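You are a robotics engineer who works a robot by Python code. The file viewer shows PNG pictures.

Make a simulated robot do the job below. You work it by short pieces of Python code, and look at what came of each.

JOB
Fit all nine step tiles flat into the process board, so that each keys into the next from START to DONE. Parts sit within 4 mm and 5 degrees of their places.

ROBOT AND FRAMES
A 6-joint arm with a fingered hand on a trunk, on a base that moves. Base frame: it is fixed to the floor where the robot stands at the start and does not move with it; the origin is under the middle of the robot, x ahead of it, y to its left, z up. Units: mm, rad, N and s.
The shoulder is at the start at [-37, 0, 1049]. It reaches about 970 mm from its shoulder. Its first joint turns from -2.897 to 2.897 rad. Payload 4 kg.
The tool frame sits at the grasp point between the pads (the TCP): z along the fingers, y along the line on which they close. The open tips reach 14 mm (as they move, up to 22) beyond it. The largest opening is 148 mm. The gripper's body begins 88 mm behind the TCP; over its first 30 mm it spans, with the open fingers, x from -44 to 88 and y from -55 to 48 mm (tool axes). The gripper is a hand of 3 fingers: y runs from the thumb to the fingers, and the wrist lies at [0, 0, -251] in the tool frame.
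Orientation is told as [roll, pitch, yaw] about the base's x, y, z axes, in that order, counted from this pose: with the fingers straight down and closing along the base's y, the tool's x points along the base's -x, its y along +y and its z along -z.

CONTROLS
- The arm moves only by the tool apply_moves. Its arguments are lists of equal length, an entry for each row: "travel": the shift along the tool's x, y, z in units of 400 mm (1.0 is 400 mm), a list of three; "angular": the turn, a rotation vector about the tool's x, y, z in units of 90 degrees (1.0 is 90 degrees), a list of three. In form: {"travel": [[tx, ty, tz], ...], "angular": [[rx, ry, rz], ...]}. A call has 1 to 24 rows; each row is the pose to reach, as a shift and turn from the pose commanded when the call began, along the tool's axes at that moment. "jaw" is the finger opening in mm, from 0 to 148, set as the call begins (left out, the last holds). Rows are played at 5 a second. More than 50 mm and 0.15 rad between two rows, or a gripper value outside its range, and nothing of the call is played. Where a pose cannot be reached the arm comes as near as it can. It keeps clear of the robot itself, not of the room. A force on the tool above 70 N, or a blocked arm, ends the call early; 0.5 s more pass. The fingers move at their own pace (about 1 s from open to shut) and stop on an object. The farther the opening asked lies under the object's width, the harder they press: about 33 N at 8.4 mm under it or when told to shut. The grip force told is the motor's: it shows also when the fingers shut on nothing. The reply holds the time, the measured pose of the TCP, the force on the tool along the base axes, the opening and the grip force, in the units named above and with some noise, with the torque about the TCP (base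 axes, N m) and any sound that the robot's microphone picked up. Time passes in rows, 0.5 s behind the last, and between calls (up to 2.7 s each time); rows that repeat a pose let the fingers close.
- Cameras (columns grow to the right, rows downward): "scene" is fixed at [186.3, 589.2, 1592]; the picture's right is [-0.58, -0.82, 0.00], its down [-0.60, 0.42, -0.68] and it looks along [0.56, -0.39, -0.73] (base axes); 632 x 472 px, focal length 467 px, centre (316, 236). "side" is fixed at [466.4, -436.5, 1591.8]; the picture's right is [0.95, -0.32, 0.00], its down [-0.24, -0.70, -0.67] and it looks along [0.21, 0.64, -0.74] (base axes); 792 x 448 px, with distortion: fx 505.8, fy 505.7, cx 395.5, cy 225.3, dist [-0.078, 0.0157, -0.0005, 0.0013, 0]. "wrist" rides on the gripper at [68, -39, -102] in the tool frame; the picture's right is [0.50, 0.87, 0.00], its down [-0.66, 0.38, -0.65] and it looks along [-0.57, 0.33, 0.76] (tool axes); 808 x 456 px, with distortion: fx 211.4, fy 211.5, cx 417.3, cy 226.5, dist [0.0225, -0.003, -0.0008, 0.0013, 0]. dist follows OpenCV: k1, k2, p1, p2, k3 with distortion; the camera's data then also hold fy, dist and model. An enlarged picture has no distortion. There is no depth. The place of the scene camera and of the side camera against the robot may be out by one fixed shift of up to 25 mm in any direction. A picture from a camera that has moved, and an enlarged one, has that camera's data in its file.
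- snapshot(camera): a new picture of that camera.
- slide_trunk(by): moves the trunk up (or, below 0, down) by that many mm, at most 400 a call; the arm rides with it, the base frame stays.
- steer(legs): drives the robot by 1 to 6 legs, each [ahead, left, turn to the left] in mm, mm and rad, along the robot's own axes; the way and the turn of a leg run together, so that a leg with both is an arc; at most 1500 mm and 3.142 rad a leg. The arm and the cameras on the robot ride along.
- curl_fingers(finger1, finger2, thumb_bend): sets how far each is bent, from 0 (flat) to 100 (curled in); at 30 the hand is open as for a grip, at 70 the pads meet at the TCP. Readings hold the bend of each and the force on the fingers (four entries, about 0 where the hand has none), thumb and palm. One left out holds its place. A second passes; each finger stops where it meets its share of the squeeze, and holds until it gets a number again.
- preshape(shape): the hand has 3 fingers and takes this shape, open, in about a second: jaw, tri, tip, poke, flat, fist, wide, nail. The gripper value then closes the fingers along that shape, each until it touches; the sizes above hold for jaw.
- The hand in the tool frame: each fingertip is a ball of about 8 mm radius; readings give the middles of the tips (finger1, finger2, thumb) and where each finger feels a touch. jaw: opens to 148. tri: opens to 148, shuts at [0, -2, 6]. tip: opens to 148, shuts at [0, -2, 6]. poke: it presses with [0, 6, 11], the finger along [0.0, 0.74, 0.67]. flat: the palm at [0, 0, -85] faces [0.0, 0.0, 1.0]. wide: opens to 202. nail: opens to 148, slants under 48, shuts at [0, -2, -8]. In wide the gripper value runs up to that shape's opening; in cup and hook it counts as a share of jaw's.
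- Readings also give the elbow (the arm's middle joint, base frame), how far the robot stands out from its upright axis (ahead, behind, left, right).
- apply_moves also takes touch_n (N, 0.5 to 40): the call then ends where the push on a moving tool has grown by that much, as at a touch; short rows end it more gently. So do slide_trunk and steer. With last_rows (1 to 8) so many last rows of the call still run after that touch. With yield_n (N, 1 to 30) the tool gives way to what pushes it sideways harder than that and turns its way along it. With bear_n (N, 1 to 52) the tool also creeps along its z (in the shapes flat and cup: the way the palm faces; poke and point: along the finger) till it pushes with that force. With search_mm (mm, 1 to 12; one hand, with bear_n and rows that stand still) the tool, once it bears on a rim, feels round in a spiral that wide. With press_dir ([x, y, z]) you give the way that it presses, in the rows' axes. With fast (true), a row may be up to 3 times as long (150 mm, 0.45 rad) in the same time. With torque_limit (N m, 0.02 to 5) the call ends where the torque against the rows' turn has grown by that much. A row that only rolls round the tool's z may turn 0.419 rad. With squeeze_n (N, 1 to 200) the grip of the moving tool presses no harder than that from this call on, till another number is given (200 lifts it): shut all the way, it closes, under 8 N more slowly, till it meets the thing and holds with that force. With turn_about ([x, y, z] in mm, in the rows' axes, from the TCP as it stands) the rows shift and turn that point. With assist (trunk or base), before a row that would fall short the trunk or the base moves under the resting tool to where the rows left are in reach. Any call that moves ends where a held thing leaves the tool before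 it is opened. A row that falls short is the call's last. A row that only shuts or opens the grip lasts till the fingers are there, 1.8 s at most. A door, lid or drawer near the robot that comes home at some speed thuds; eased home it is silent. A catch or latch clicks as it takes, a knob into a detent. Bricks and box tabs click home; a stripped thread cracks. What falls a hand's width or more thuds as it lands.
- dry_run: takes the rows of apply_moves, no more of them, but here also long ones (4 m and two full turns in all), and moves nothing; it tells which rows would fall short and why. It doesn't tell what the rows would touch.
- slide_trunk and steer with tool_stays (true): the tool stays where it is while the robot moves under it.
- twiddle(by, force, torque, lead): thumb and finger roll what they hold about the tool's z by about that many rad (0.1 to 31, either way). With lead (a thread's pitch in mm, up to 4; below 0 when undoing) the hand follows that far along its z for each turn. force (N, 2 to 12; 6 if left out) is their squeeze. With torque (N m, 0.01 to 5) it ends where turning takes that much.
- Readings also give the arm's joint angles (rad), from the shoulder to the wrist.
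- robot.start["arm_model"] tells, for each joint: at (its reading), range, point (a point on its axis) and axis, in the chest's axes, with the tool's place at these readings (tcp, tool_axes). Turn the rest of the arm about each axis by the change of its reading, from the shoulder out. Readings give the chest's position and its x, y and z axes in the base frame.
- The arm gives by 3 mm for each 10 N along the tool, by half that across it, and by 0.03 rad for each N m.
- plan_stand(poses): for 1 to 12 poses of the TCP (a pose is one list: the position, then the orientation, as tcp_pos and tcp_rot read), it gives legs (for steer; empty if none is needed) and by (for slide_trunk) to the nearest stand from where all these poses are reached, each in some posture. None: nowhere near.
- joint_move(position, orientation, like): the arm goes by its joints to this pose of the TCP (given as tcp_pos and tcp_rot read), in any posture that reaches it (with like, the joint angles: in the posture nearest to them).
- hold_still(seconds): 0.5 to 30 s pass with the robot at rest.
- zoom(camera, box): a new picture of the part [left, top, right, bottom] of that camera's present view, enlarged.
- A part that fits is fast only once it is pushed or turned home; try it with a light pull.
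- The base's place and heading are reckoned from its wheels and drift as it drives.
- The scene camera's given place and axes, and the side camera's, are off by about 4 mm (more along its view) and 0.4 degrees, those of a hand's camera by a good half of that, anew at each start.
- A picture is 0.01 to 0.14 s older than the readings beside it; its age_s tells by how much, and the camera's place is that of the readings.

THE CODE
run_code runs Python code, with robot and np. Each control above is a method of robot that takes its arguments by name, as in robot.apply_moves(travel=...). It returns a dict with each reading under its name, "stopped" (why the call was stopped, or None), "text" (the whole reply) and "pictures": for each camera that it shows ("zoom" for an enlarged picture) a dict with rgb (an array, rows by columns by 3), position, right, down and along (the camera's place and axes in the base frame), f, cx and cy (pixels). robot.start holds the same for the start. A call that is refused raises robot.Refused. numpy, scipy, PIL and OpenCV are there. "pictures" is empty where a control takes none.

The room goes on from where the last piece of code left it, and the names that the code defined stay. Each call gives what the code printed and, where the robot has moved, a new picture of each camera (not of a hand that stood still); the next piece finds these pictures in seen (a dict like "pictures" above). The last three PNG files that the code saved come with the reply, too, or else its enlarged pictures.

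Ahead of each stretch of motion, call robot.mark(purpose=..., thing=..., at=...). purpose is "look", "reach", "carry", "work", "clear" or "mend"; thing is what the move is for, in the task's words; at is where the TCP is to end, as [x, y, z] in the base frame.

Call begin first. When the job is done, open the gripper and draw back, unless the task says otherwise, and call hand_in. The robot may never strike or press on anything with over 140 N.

Request:
begin()

```text
The code runs in /workdir/runs/start0.
t: 0.0
tcp_pos: [370.4, 187.2, 1119.6]
tcp_rot: [0.0, -0.001, 0.001]
wrist_force: [-0.4, 0.3, 0.1]
torque: [0.02, 0.0, -0.01]
opening: 147.9
grip_force: 0.1
shape: jaw
bend: [30.0, 30.0, 30.0]
finger forces: [0.0, 0.0, 0.0, 0.0, 0.0, 0.0]
fingertips: [[70.7, 41.0, 6.0], [-71.7, 41.4, 5.8], [-0.3, -82.4, 5.6]]
joint angles: [-0.497, 0.016, 0.0, 1.618, -0.087, 1.349, -1.061]
elbow: [67.5, 20.9, 1409.7]
trunk travel left (down, up): [-200.0, 117.0]
robot x, y, heading: [-0.3, 0.3, 0.003]
stands out: [453.0, 309.0, 331.0, 260.0]
chest position: [-65.9, 0.3, 1052.8]
chest axes: [[0.9839, 0.0, -0.1789], [0.0, 1.0, 0.0], [0.1789, 0.0, 0.9839]]
at 0 s; pictures: scene, wrist, side
```

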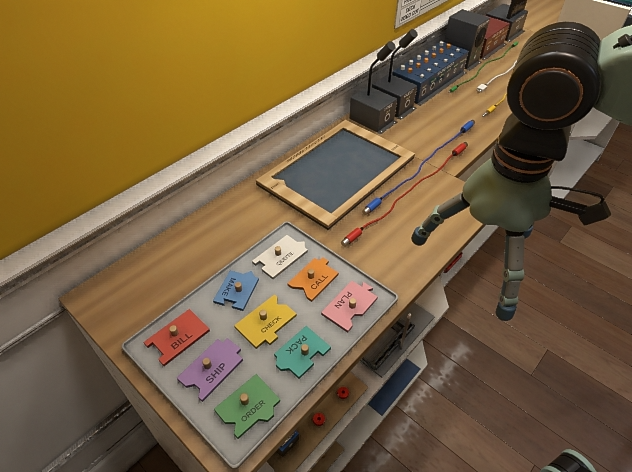

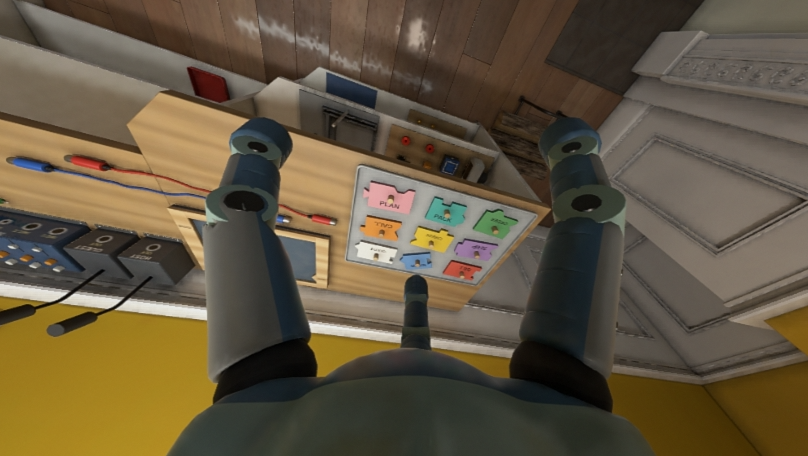

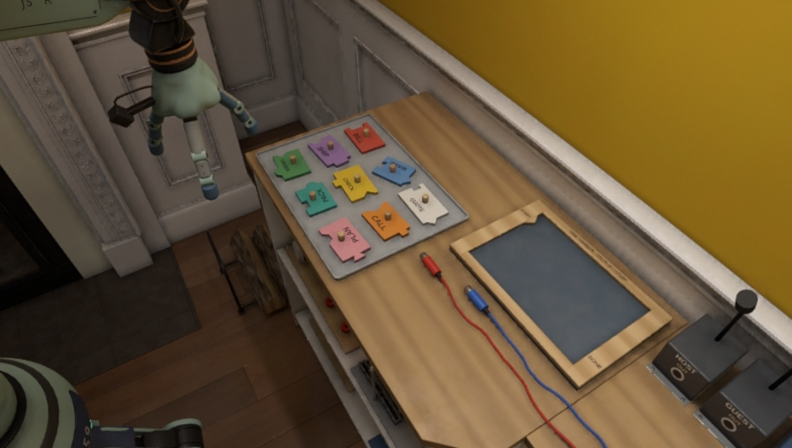

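```python
import numpy as np, cv2
from PIL import Image
print(robot.start.keys())
print(robot.start['arm_model'])
for k,v in robot.start['pictures'].items():
    print(k,{a:(b if a!='rgb' else b.shape) for a,b in v.items()})
z1=robot.zoom(camera='scene',box=[110,210,410,472])
z2=robot.zoom(camera='scene',box=[245,110,425,240])
for z in (z1,z2):
    print(z['text'])
    print({a:(b if a!='rgb' else b.shape) for a,b in z['pictures']['zoom'].items()})
```

```text
dict_keys(['stopped', 'text', 't', 'tcp_pos', 'tcp_rot', 'wrist_force', 'torque', 'opening', 'grip_force', 'shape', 'bend', 'finger forces', 'fingertips', 'joint angles', 'elbow', 'trunk travel left (down, up)', 'robot x, y, heading', 'stands out', 'chest position', 'chest axes', 'pictures', 'arm_model'])
{'at': [-0.4969, 0.01518, 0.0, 1.61879, -0.08762, 1.34966, -1.06116], 'range': [[-2.86234, 2.86234], [-1.46608, 2.05949], [0.0, 0.0], [0.03491, 2.56563], [-2.86234, 2.86234], [-2.00713, 2.00713], [-3.00197, 3.00197]], 'point': [[30.0, 0.0, -167.5], [30.0, 0.0, 0.0], [31.5, 0.8, 112.3], [68.4, 20.8, 373.8], [167.6, 74.6, 404.7], [373.7, 186.4, 389.9], [386.3, 186.4, 321.1]], 'axis': [[0.0, 0.0, -1.0], [-0.4768, 0.879, 0.0], [0.0, 0.0, 0.0], [-0.4768, 0.879, 0.0], [0.8773, 0.4758, -0.0631], [-0.4798, 0.873, -0.0874], [0.1792, 0.0, -0.9838]], 'slides': [False, False, False, False, False, False, False], 'tcp': [418.6, 186.4, 143.3], 'tool_axes': [[-0.9838, 0.0002, -0.1792], [0.0002, 1.0, 0.0], [0.1792, 0.0, -0.9838]]}
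scene {'position': array([ 186.3,  589.2, 1592. ]), 'right': array([-0.5761, -0.8173,  0.    ]), 'down': array([-0.5996,  0.4227, -0.6796]), 'along': array([ 0.5554, -0.3915, -0.7336]), 'f': 466.7, 'cx': 316.0, 'cy': 236.0, 'age_s': 0.035, 'rgb': (472, 632, 3)}
wrist {'position': array([ 302. ,  147.4, 1222.3]), 'right': array([-5.001e-01,  8.660e-01, -6.000e-04]), 'down': array([0.6561, 0.3793, 0.6523]), 'along': array([ 0.5651,  0.3258, -0.7579]), 'f': 211.4, 'cx': 417.3, 'cy': 226.5, 'fy': 211.5, 'dist': array([ 0.0225, -0.003 , -0.0008,  0.0013,  0.    ]), 'model': 'radial', 'age_s': 0.051, 'rgb': (456, 808, 3)}
side {'position': array([ 466.4, -436.5, 1591.8]), 'right': array([ 0.9478, -0.3187,  0.    ]), 'down': array([-0.2362, -0.7024, -0.6715]), 'along': array([ 0.214 ,  0.6365, -0.741 ]), 'f': 505.8, 'cx': 395.5, 'cy': 225.3, 'fy': 505.7, 'dist': array([-0.078 ,  0.0157, -0.0005,  0.0013,  0.    ]), 'model': 'radial', 'age_s': 0.021, 'rgb': (448, 792, 3)}
1.80 times; it has an f, cx and cy of its own
{'position': array([ 186.3,  589.2, 1592. ]), 'right': array([-0.5761, -0.8173,  0.    ]), 'down': array([-0.5996,  0.4227, -0.6796]), 'along': array([ 0.5554, -0.3915, -0.7336]), 'f': 840.9, 'cx': 416.9, 'cy': 46.8, 'age_s': 0.035, 'rgb': (472, 632, 3)}
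3.51 times; it has an f, cx and cy of its own
{'position': array([ 186.3,  589.2, 1592. ]), 'right': array([-0.5761, -0.8173,  0.    ]), 'down': array([-0.5996,  0.4227, -0.6796]), 'along': array([ 0.5554, -0.3915, -0.7336]), 'f': 1638.8, 'cx': 249.3, 'cy': 450.2, 'age_s': 0.035, 'rgb': (472, 632, 3)}
at 0 s; pictures: 002_zoom.png, 003_zoom.png
```

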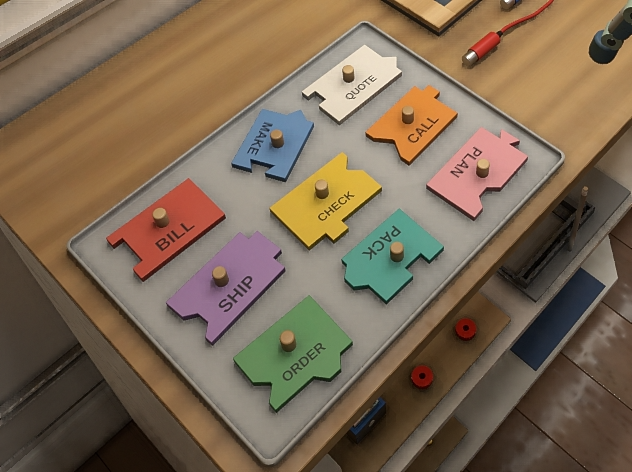

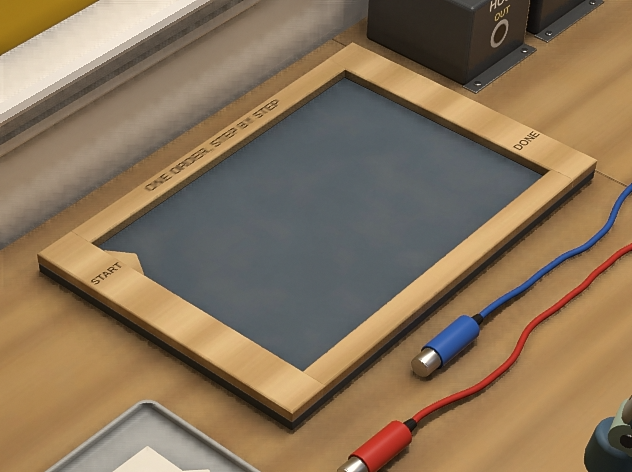

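```python
import os, pickle
def proj(c,P):
    P=np.asarray(P,float); d=P-np.array(c['position'])
    x=d@np.array(c['right']); y=d@np.array(c['down']); z=d@np.array(c['along'])
    x=x/z;y=y/z
    if c.get('dist') is not None:
        k1,k2,p1,p2,k3=c['dist']; r2=x*x+y*y; g=1+k1*r2+k2*r2**2+k3*r2**3
        x,y=x*g+2*p1*x*y+p2*(r2+2*x*x), y*g+p1*(r2+2*y*y)+2*p2*x*y
    return np.stack([c['f']*x+c['cx'],c.get('fy',c['f'])*y+c['cy']],-1)
def ray(c,uv):
    uv=np.asarray(uv,float).reshape(-1,2)
    K=np.array([[c['f'],0,c['cx']],[0,c.get('fy',c['f']),c['cy']],[0,0,1]])
    if c.get('dist') is not None:
        n=cv2.undistortPointsIter(uv.reshape(-1,1,2),K,np.array(c['dist']),None,None,(3,50,1e-9)).reshape(-1,2)
    else:
        n=(uv-K[:2,2])/np.array([K[0,0],K[1,1]])
    d=n[:,:1]*np.array(c['right'])+n[:,1:]*np.array(c['down'])+np.array(c['along'])
    return d/np.linalg.norm(d,axis=1,keepdims=True)
def onz(c,uv,z):
    d=ray(c,uv); p=np.array(c['position'])
    return p+d*((z-p[2])/d[:,2:3])
def tri(obs):
    A=np.zeros((3,3));b=np.zeros(3)
    for c,uv in obs:
        d=ray(c,uv)[0];M=np.eye(3)-np.outer(d,d);A+=M;b+=M@np.array(c['position'])
    P=np.linalg.solve(A,b)
    return P,[np.round(proj(c,P)-np.array(uv),1) for c,uv in obs]
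S=robot.start['pictures']
zs=z1['pictures']['zoom']; zb=z2['pictures']['zoom']
z3=robot.zoom(camera='side',box=[245,100,485,290])['pictures']['zoom']
z4=robot.zoom(camera='side',box=[435,190,685,395])['pictures']['zoom']
for z in (z3,z4): print({a:(b if a!='rgb' else b.shape) for a,b in z.items()})
```

```text
{'position': array([ 466.4, -436.5, 1591.8]), 'right': array([ 0.9478, -0.3187,  0.    ]), 'down': array([-0.2362, -0.7024, -0.6715]), 'along': array([ 0.214 ,  0.6365, -0.741 ]), 'f': 1177.1, 'cx': 468.6, 'cy': 295.0, 'age_s': 0.021, 'rgb': (447, 792, 3)}
{'position': array([ 466.4, -436.5, 1591.8]), 'right': array([ 0.9478, -0.3187,  0.    ]), 'down': array([-0.2362, -0.7024, -0.6715]), 'along': array([ 0.214 ,  0.6365, -0.741 ]), 'f': 1068.8, 'cx': 38.5, 'cy': 76.1, 'age_s': 0.021, 'rgb': (447, 792, 3)}
at 0 s; pictures: 004_zoom.png, 005_zoom.png
```

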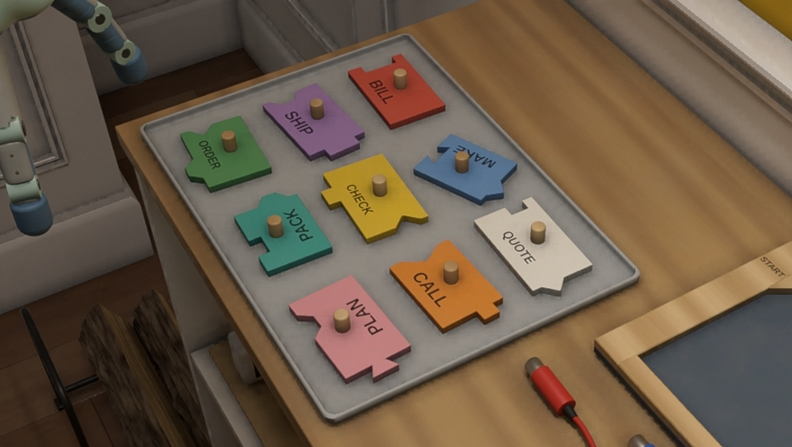

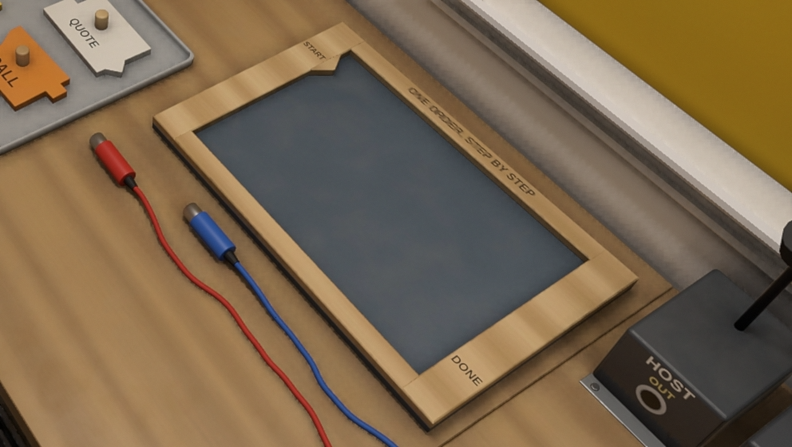

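```python
kn={'BILL':((159,213),(400,73)),'SHIP':((219,272),(317,103)),'ORDER':((287,337),(229,135)),'MAKE':((277,134),(462,156)),'CHECK':((321,185),(380,180)),'PACK':((397,247),(275,220)),'QUOTE':((348,69),(539,226)),'CALL':((408,111),(451,266)),'PLAN':((483,164),(341,314))}
for k,(a,b) in kn.items():
    P,r=tri([(zs,a),(z3,b)]);print(k,P.round(1),r)
bd={'o1':((38,256),(343,22)),'o2':((293,417),(153,117)),'o3':((597,160),(432,423)),'o4':((353,43),(637,279)),'i1':((92,243),(351,50)),'i2':((303,371),(192,130)),'i3':((550,170),(419,375)),'i4':((346,70),(589,260))}
for k,(a,b) in bd.items():
    P,r=tri([(zb,a),(z4,b)]);print(k,P.round(1),r)
```

```text
BILL [720.  538.6 832.9] [array([1.6, 1.9]), array([ 1.6, -1.8])]
SHIP [624.8 517.6 832.2] [array([1. , 1.2]), array([ 1.1, -1.1])]
ORDER [529.1 495.4 832.2] [array([0.4, 0.5]), array([ 0.4, -0.4])]
MAKE [738.7 389.8 835. ] [array([1. , 1.2]), array([ 1.2, -1.4])]
CHECK [653.9 383.6 833.1] [array([0.9, 1. ]), array([ 1., -1.])]
PACK [546.3 359.5 834.6] [array([0.4, 0.5]), array([ 0.5, -0.4])]
QUOTE [774.5 274.  836.1] [array([0.9, 1.1]), array([ 1.2, -1.3])]
CALL [681.9 251.6 835.5] [array([0.5, 0.6]), array([ 0.7, -0.7])]
PLAN [575. 227. 836.] [array([0.4, 0.4]), array([ 0.5, -0.5])]
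o1 [1006.1  194.9  825.5] [array([1.5, 2.1]), array([ 1.2, -1.4])]
o2 [773.8 139.7 824.8] [array([0.8, 1. ]), array([ 0.6, -0.6])]
o3 [ 854.1 -204.8  830.5] [array([1.4, 1.5]), array([ 1.4, -1.4])]
o4 [1084.4 -150.2  829.2] [array([1.9, 2.8]), array([ 2.4, -2.4])]
i1 [993.7 156.7 827. ] [array([2. , 2.8]), array([ 1.6, -1.9])]
i2 [800.9 111.3 828.5] [array([1.3, 1.5]), array([ 0.9, -1. ])]
i3 [ 866.1 -168.   829.9] [array([1.3, 1.4]), array([ 1.3, -1.3])]
i4 [1058.2 -122.4  829. ] [array([1.6, 2.2]), array([ 1.8, -1.9])]
at 0 s; pictures: none, as the robot has not moved
```

```python
def zoom_at(cam,P,scale=6):
    c=S[cam]; uv=proj(c,P); H,W=c['rgb'].shape[:2]
    w,h=W/scale,H/scale
    l=int(round(np.clip(uv[0]-w/2,0,W-w))); t=int(round(np.clip(uv[1]-h/2,0,H-h)))
    return robot.zoom(camera=cam,box=[l,t,l+int(round(w)),t+int(round(h))])['pictures']['zoom']
def rect(c,center,z,half,res=0.2,ang=0.0):
    # top-down view: image up = direction ang (0: +x), image right = -y
    if np.isscalar(half): half=(half,half)
    nu=int(2*half[0]/res); nv=int(2*half[1]/res)
    u=(np.arange(nu)-(nu-1)/2)*res; v=(np.arange(nv)-(nv-1)/2)*res
    U,V=np.meshgrid(u,v)
    ex=np.array([np.sin(ang),-np.cos(ang)]); ey=np.array([np.cos(ang),np.sin(ang)])
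    P=np.stack([center[0]+U*ex[0]-V*ey[0],center[1]+U*ex[1]-V*ey[1],np.full_like(U,z)],-1)
    uv=proj(c,P).astype(np.float32)
    return cv2.remap(c['rgb'],uv[...,0],uv[...,1],cv2.INTER_CUBIC)
K0={k:tri([(zs,a),(z3,b)])[0] for k,(a,b) in kn.items()}
ZT={}
for k,P in K0.items():
    ZT[k]={cam:zoom_at(cam,[P[0],P[1],820],5.5) for cam in ('scene','side')}
ang0=np.radians(13)
for cam in ('scene','side'):
    rows=[]
    for r in (('BILL','MAKE','QUOTE'),('SHIP','CHECK','CALL'),('ORDER','PACK','PLAN')):
        rows.append(np.hstack([rect(ZT[k][cam],K0[k],819,70,0.3,ang0) for k in r]))
    Image.fromarray(np.vstack(rows)).save(f'top_{cam}.png')
```

```text
at 0 s; pictures: top_scene.png, top_side.png
```

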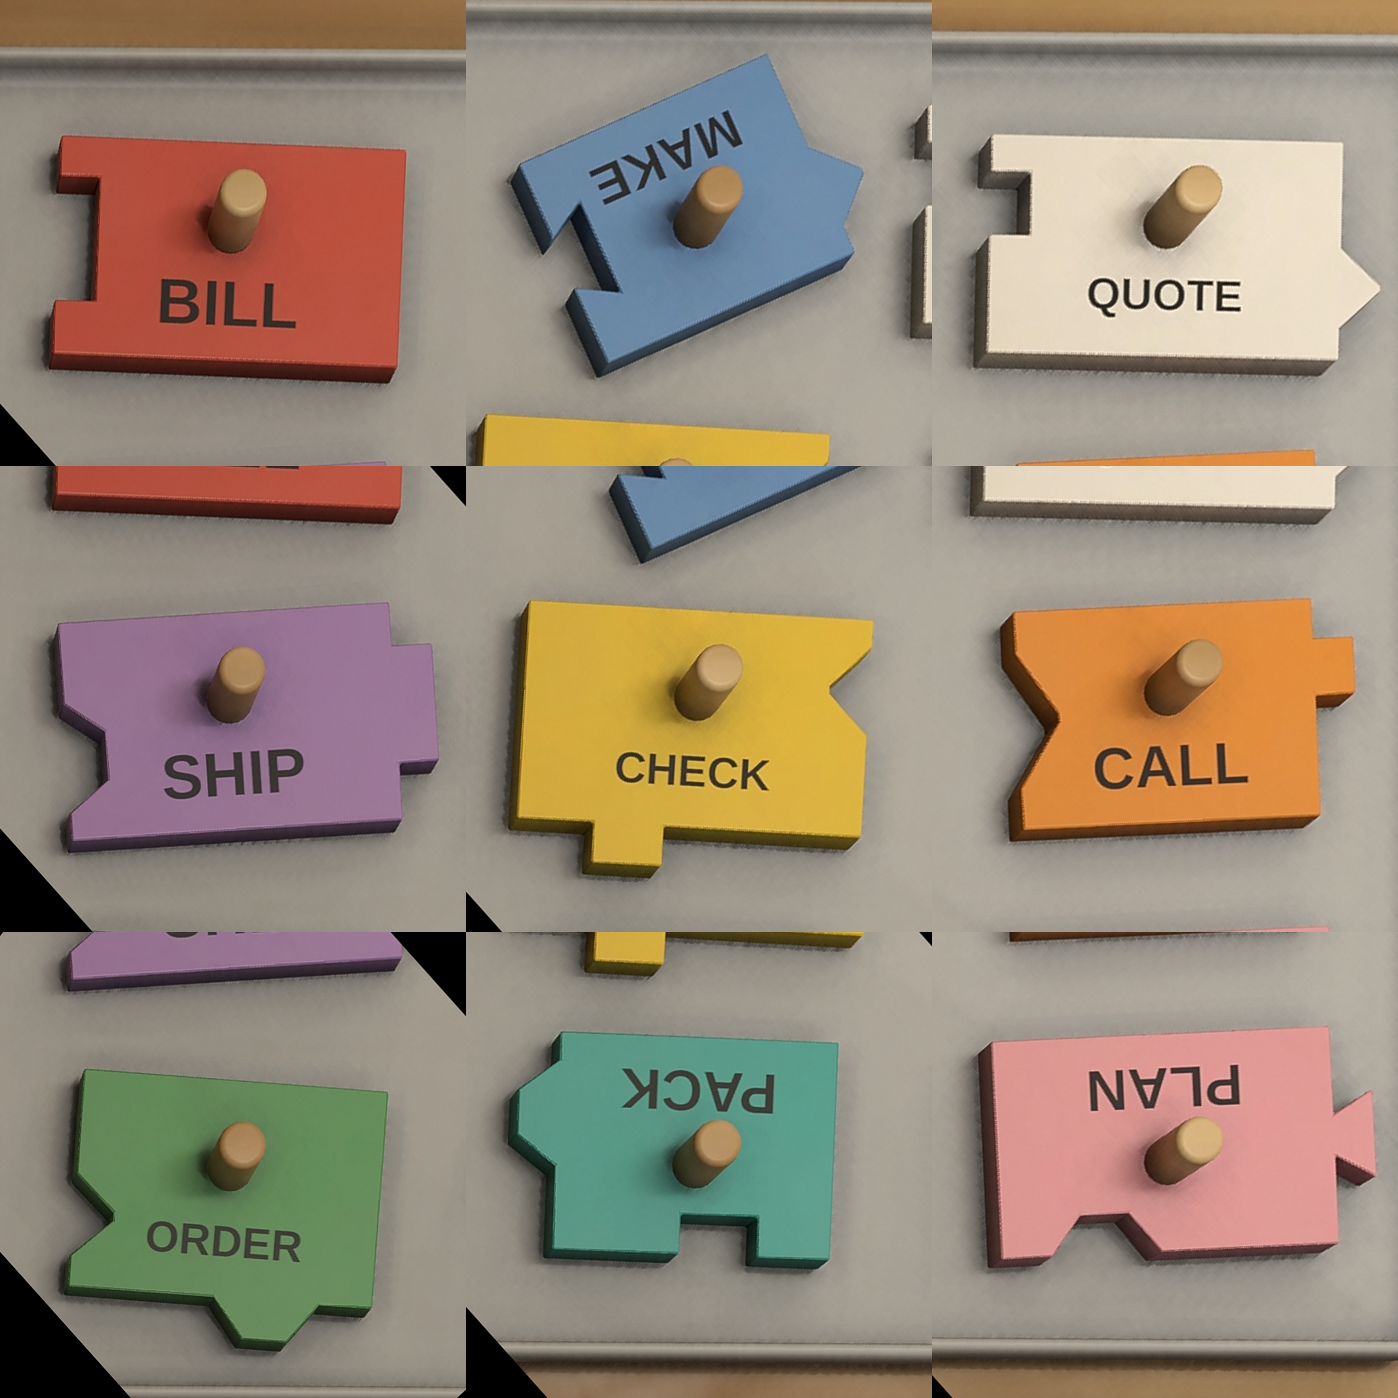

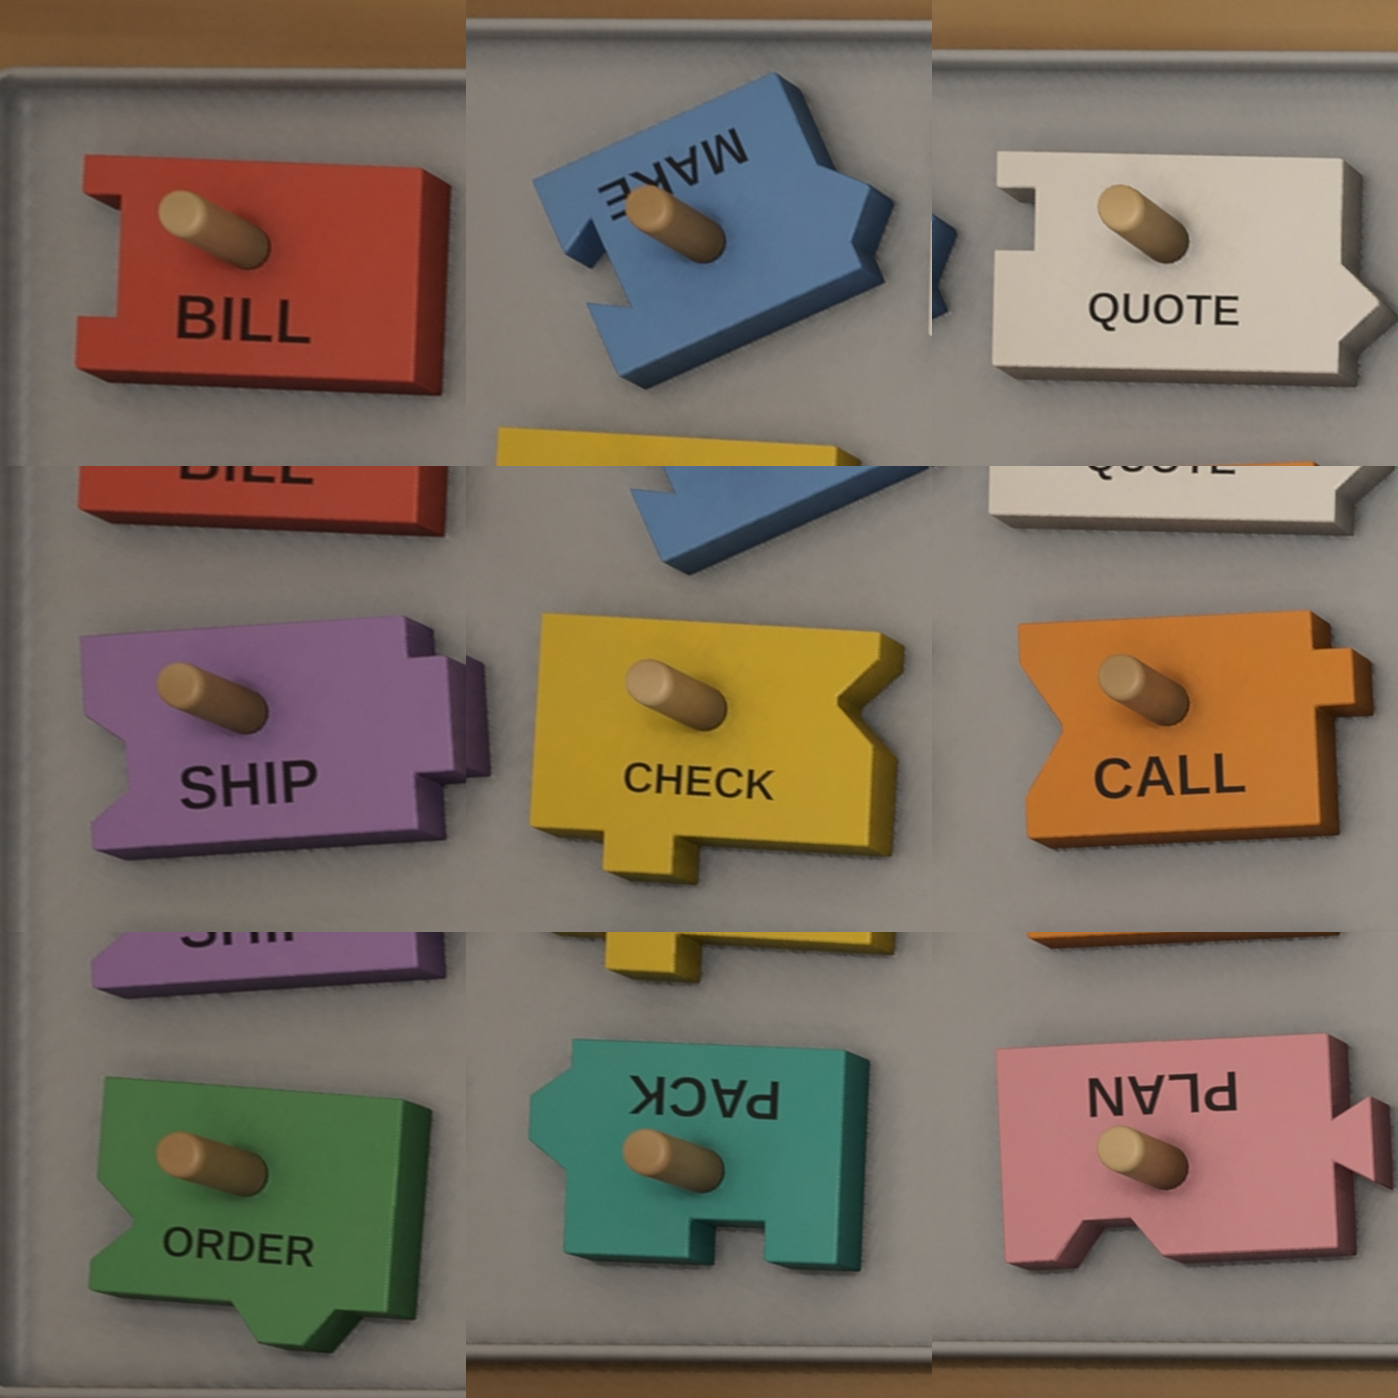

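```python
for nm,c,uv in [('side',S['side'],[(247,155),(420,440),(525,447),(425,92),(690,325)]),('scene',S['scene'],[(60,298),(478,222),(497,207),(268,462)])]:
    print(nm,onz(c,uv,805).round(0))
a=rect(S['scene'],[600,150],805,(700,600),1.5,0); b=rect(S['side'],[600,150],805,(700,600),1.5,0)
Image.fromarray(np.hstack([a,b])).save('tab.png')
a0=np.radians(13)
poses=[]
for k in ('BILL','ORDER','QUOTE','PLAN'): poses.append([K0[k][0],K0[k][1],835,0,0,a0])
for p in [(975,105),(1020,-85),(845,75),(890,-115)]: poses.append([p[0],p[1],835,0,0,a0])
r=robot.plan_stand(poses=poses);print(r['text'])
print(r.keys())
```

```text
side [[ 425.  572.  805.]
 [ 587. -193.  805.]
 [ 735. -256.  805.]
 [ 930.  687.  805.]
 [1124. -164.  805.]]
scene [[ 943.  697.  805.]
 [ 598. -170.  805.]
 [ 607. -247.  805.]
 [ 426.  513.  805.]]
legs: None
by: None
dict_keys(['stopped', 'text', 'legs', 'by', 'pictures'])
at 0 s; pictures: scene, wrist, side, tab.png
```

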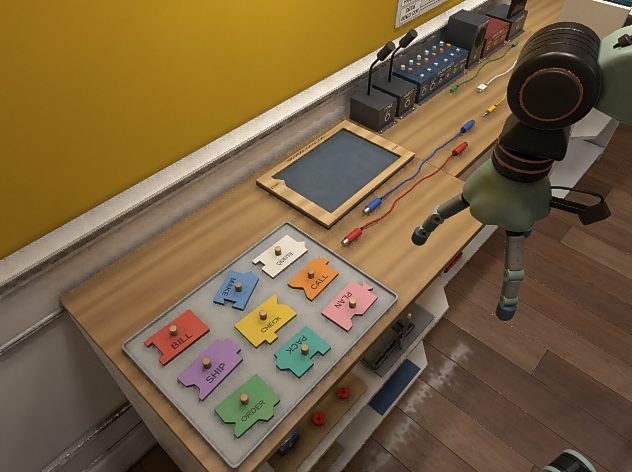

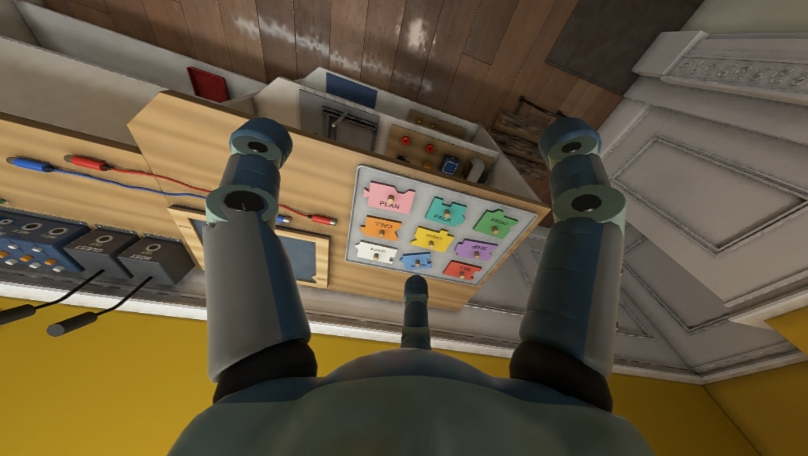

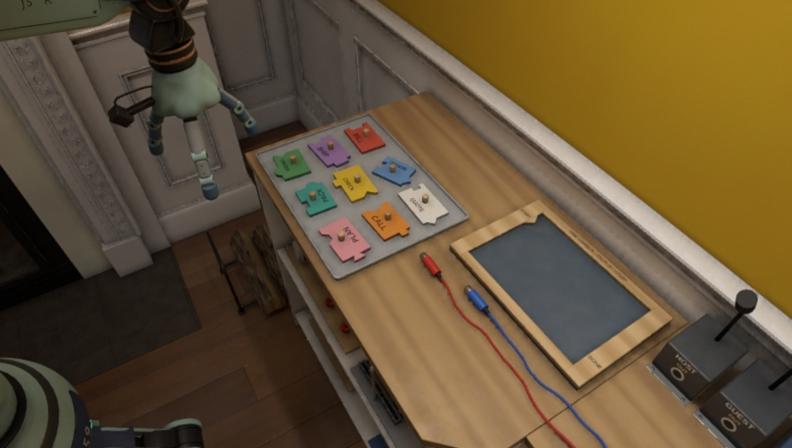

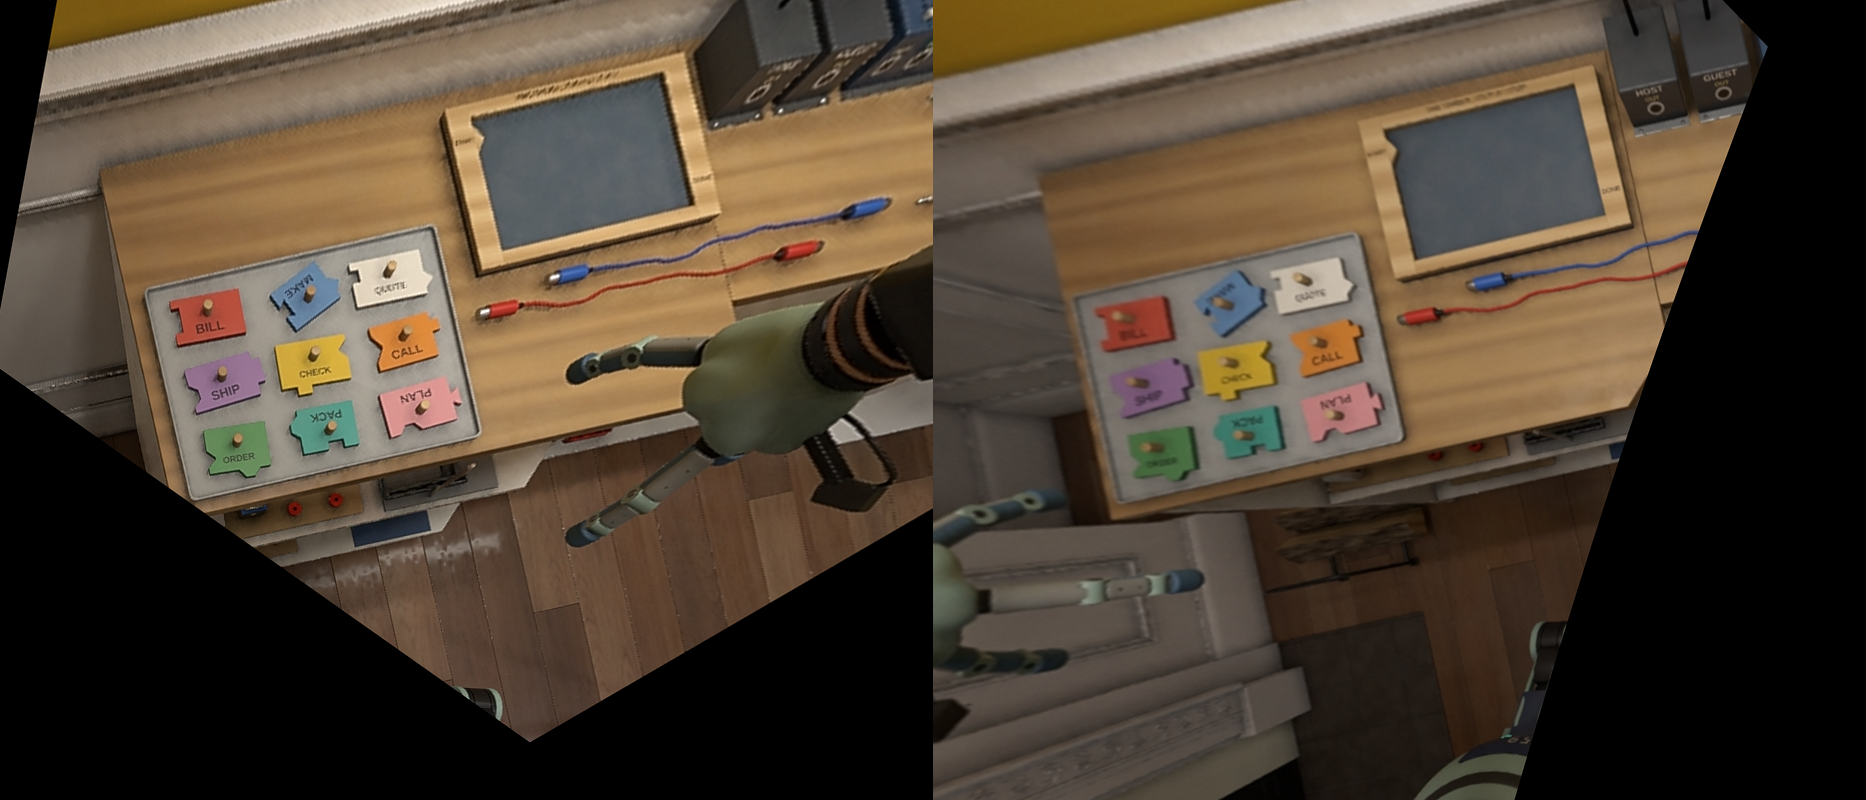

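```python
def ps(pl,yaw=a0,z=835):
    r=robot.plan_stand(poses=[[p[0],p[1],z,0,0,yaw] for p in pl]); return r['legs'],r['by']
B={'CALL':(975,105),'QUOTE':(997,10),'ORDER':(1020,-85),'PLAN':(955,-95),'MAKE':(935,-5),'CHECK':(912,85),'PACK':(845,80),'SHIP':(866,-10),'BILL':(890,-110)}
for k in B: print(k,'pick',ps([K0[k]]),'place',ps([B[k]]),'both',ps([K0[k],B[k]]))
print('all picks',ps(list(K0.values())))
print('all places',ps(list(B.values())))
```

```text
CALL pick ([[150.0, 150.0, 0.0]], 0.0) place (None, None) both (None, None)
QUOTE pick ([[225.0, 150.0, 0.0]], 100.0) place (None, None) both (None, None)
ORDER pick ([[150.0, 150.0, 0.0]], 0.0) place ([[450.0, -450.0, 0.0], [0.0, 0.0, -0.524]], 100.0) both (None, None)
PLAN pick ([[75.0, 75.0, 0.0]], 0.0) place ([[450.0, -450.0, 0.0]], 100.0) both ([[300.0, -225.0, 0.0]], 100.0)
MAKE pick ([[225.0, 150.0, 0.0]], 100.0) place ([[300.0, -225.0, 0.0], [0.0, 0.0, -0.262]], 100.0) both (None, None)
CHECK pick ([[225.0, 75.0, 0.0]], 0.0) place ([[300.0, -225.0, 0.0], [0.0, 0.0, -1.571]], 0.0) both ([[300.0, -225.0, 0.0], [0.0, 0.0, -1.571]], 0.0)
PACK pick ([[75.0, 75.0, 0.0]], 0.0) place ([[225.0, 75.0, 0.0]], 100.0) both ([[225.0, 75.0, 0.0]], 100.0)
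SHIP pick ([[225.0, 150.0, 0.0]], 0.0) place ([[300.0, -225.0, 0.0]], 100.0) both ([[225.0, 150.0, 0.0]], 100.0)
BILL pick ([[150.0, 375.0, 0.0]], 100.0) place ([[450.0, -450.0, 0.0]], 100.0) both (None, None)
all picks ([[225.0, 150.0, 0.0]], 100.0)
all places (None, None)
at 0 s; pictures: scene, wrist, side
```

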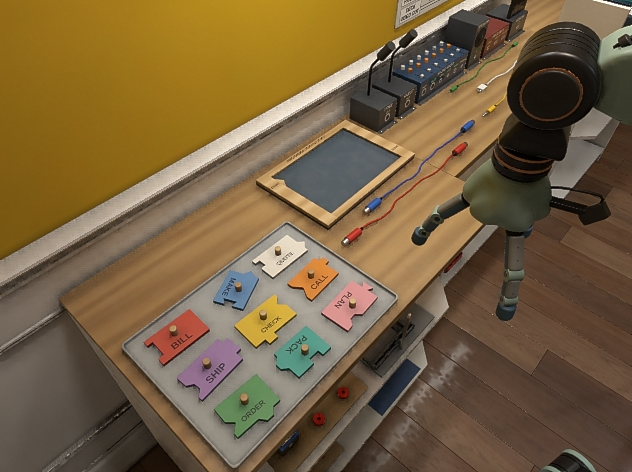

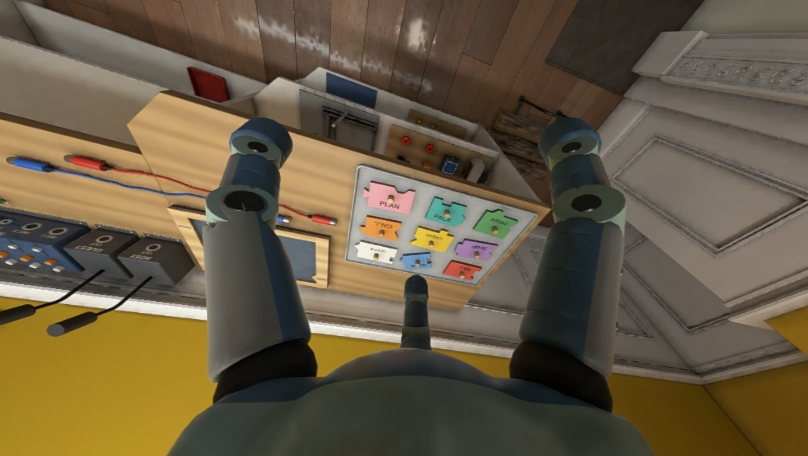

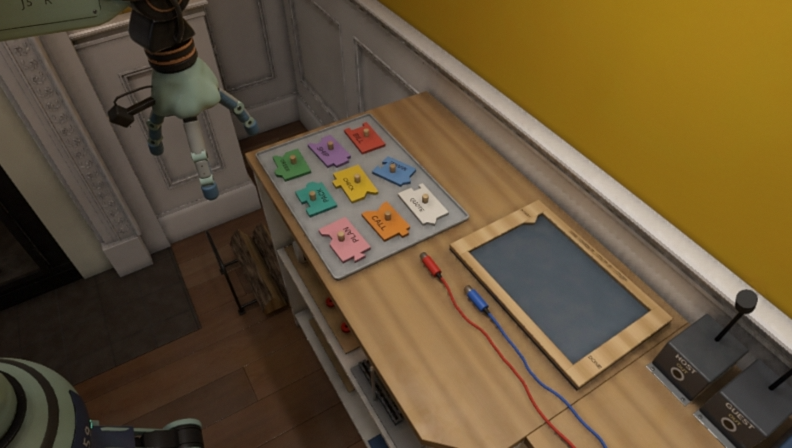

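```python
from scipy.spatial.transform import Rotation as Rot
R0=np.diag([-1.,1,-1])
def Rof(rpy): return Rot.from_euler('xyz',rpy).as_matrix()@R0
def rows_from(p0,Rm0,plist):
    tr=[];an=[]
    for p,Rm in plist:
        tr.append((Rm0.T@(np.array(p)-p0)/400).tolist()); an.append((Rot.from_matrix(Rm0.T@Rm).as_rotvec()/(np.pi/2)).tolist())
    return tr,an
p0=np.array(robot.start['tcp_pos']);Rs=Rof(robot.start['tcp_rot'])
for x in (640,660,680,700,720,740,760,780,800):
    tr,an=rows_from(p0,Rs,[([500,0,900],Rof([0,0,0])),([x,0,835],Rof([0,0,0]))])
    r=robot.dry_run(travel=tr,angular=an);print(x,r['text'])
print(r.keys())
```

```text
640 every row is in reach
fingertips at the last pose, as now bent (base frame): [[569.0, 40.0, 829.0], [711.0, 40.0, 829.0], [640.0, -83.0, 829.0]]
660 every row is in reach
fingertips at the last pose, as now bent (base frame): [[589.0, 40.0, 829.0], [731.0, 40.0, 829.0], [660.0, -83.0, 829.0]]
680 every row is in reach
fingertips at the last pose, as now bent (base frame): [[609.0, 40.0, 829.0], [751.0, 40.0, 829.0], [680.0, -83.0, 829.0]]
700 would fall short: row 2 (row 2: the arm is stretched; short by 15.0 mm and 0.0 rad; the last pose is in reach with the trunk moved by 100.0 mm; with assist the robot looks for a place from which the rows are in reach)
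fingertips at the last pose, as now bent (base frame): [[629.0, 40.0, 829.0], [771.0, 40.0, 829.0], [700.0, -83.0, 829.0]]
720 would fall short: row 2 (row 2: the arm is stretched; short by 36.0 mm and 0.0 rad; no clear posture reaches the last pose from here; it does with the base 100.0 mm ahead and 0.0 to the left; it does with the tool turned by [0.0, -0.524, 0.0] rad about the base axes; with assist the robot looks for a place from which the rows are in reach)
fingertips at the last pose, as now bent (base frame): [[649.0, 40.0, 829.0], [791.0, 40.0, 829.0], [720.0, -83.0, 829.0]]
740 would fall short: row 2 (row 2: the arm is stretched; short by 57.0 mm and 0.0 rad; no clear posture reaches the last pose from here; it does with the base 200.0 mm ahead and 0.0 to the left; it does with the tool turned by [0.0, -0.524, 0.0] rad about the base axes; with assist the robot looks for a place from which the rows are in reach)
fingertips at the last pose, as now bent (base frame): [[669.0, 40.0, 829.0], [811.0, 40.0, 829.0], [740.0, -83.0, 829.0]]
760 would fall short: row 2 (row 2: the arm is stretched; short by 78.0 mm and 0.0 rad; no clear posture reaches the last pose from here; it does with the base 200.0 mm ahead and 0.0 to the left; it does with the tool turned by [0.0, -0.524, 0.0] rad about the base axes; with assist the robot looks for a place from which the rows are in reach)
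fingertips at the last pose, as now bent (base frame): [[689.0, 40.0, 829.0], [831.0, 40.0, 829.0], [760.0, -83.0, 829.0]]
780 would fall short: row 2 (row 2: the arm is stretched; short by 98.0 mm and 0.0 rad; no clear posture reaches the last pose from here; it does with the base 200.0 mm ahead and 0.0 to the left; with assist the robot looks for a place from which the rows are in reach)
fingertips at the last pose, as now bent (base frame): [[709.0, 40.0, 829.0], [851.0, 40.0, 829.0], [780.0, -83.0, 829.0]]
800 would fall short: row 2 (row 2: the arm is stretched; short by 118.0 mm and 0.0 rad; no clear posture reaches the last pose from here; it does with the base 200.0 mm ahead and 0.0 to the left; with assist the robot looks for a place from which the rows are in reach)
fingertips at the last pose, as now bent (base frame): [[729.0, 40.0, 829.0], [871.0, 40.0, 829.0], [800.0, -83.0, 829.0]]
dict_keys(['stopped', 'text', 'would fall short', 'fingertips at the last pose, as now bent (base frame)', 'pictures'])
at 0 s; pictures: scene, wrist, side
```

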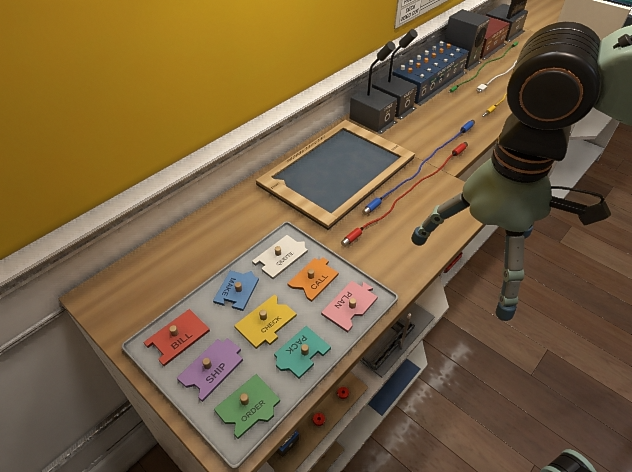

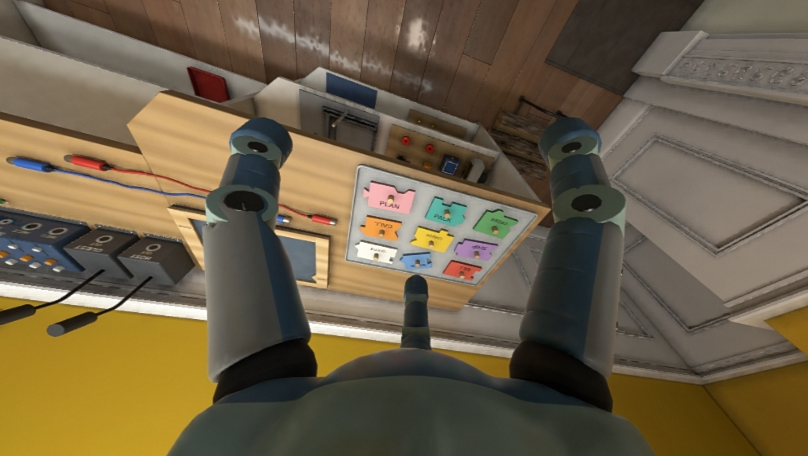

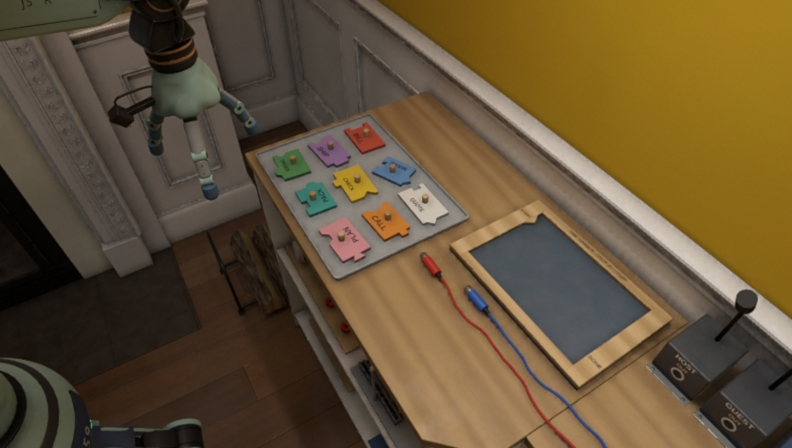

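```python
h1=robot.zoom(camera='scene',box=[395,195,555,335])['pictures']['zoom']
h2=robot.zoom(camera='side',box=[110,85,290,205])['pictures']['zoom']
b2=robot.zoom(camera='side',box=[0,230,400,448])['pictures']['zoom']
def tipsW(r):
    Rm=Rof(r['tcp_rot']);return np.array(r['tcp_pos'])+np.array(r['fingertips'])@Rm.T
T=tipsW(robot.start);print(T)
print(proj(h1,T),proj(h2,T))
for nm,c in (('h1',h1),('h2',h2)):
    im=c['rgb'].copy()
    for t in T:
        uv=proj(c,t); rr=8*c['f']/np.dot(t-c['position'],c['along'])
        cv2.circle(im,tuple((uv*16).astype(int)),int(rr*16),(255,0,0),1,cv2.LINE_AA,4)
    Image.fromarray(im).resize((im.shape[1]*2,im.shape[0]*2),Image.BICUBIC).save(nm+'.png')
Image.fromarray(np.clip(b2['rgb']*1.8,0,255).astype(np.uint8)).save('b2.png')
```

```text
[[ 299.6650707   228.12928555 1113.52930301]
 [ 442.0643283   228.67168505 1113.87170289]
 [ 370.78799968  104.8003468  1114.0003028 ]]
[[431.05185048 434.51479984]
 [145.56299903 185.81950658]
 [488.92788957 161.39354356]] [[209.96994221 259.89316573]
 [563.1213459  189.59485346]
 [410.99990201 421.79243112]]
at 0 s; pictures: h1.png, h2.png, b2.png
```

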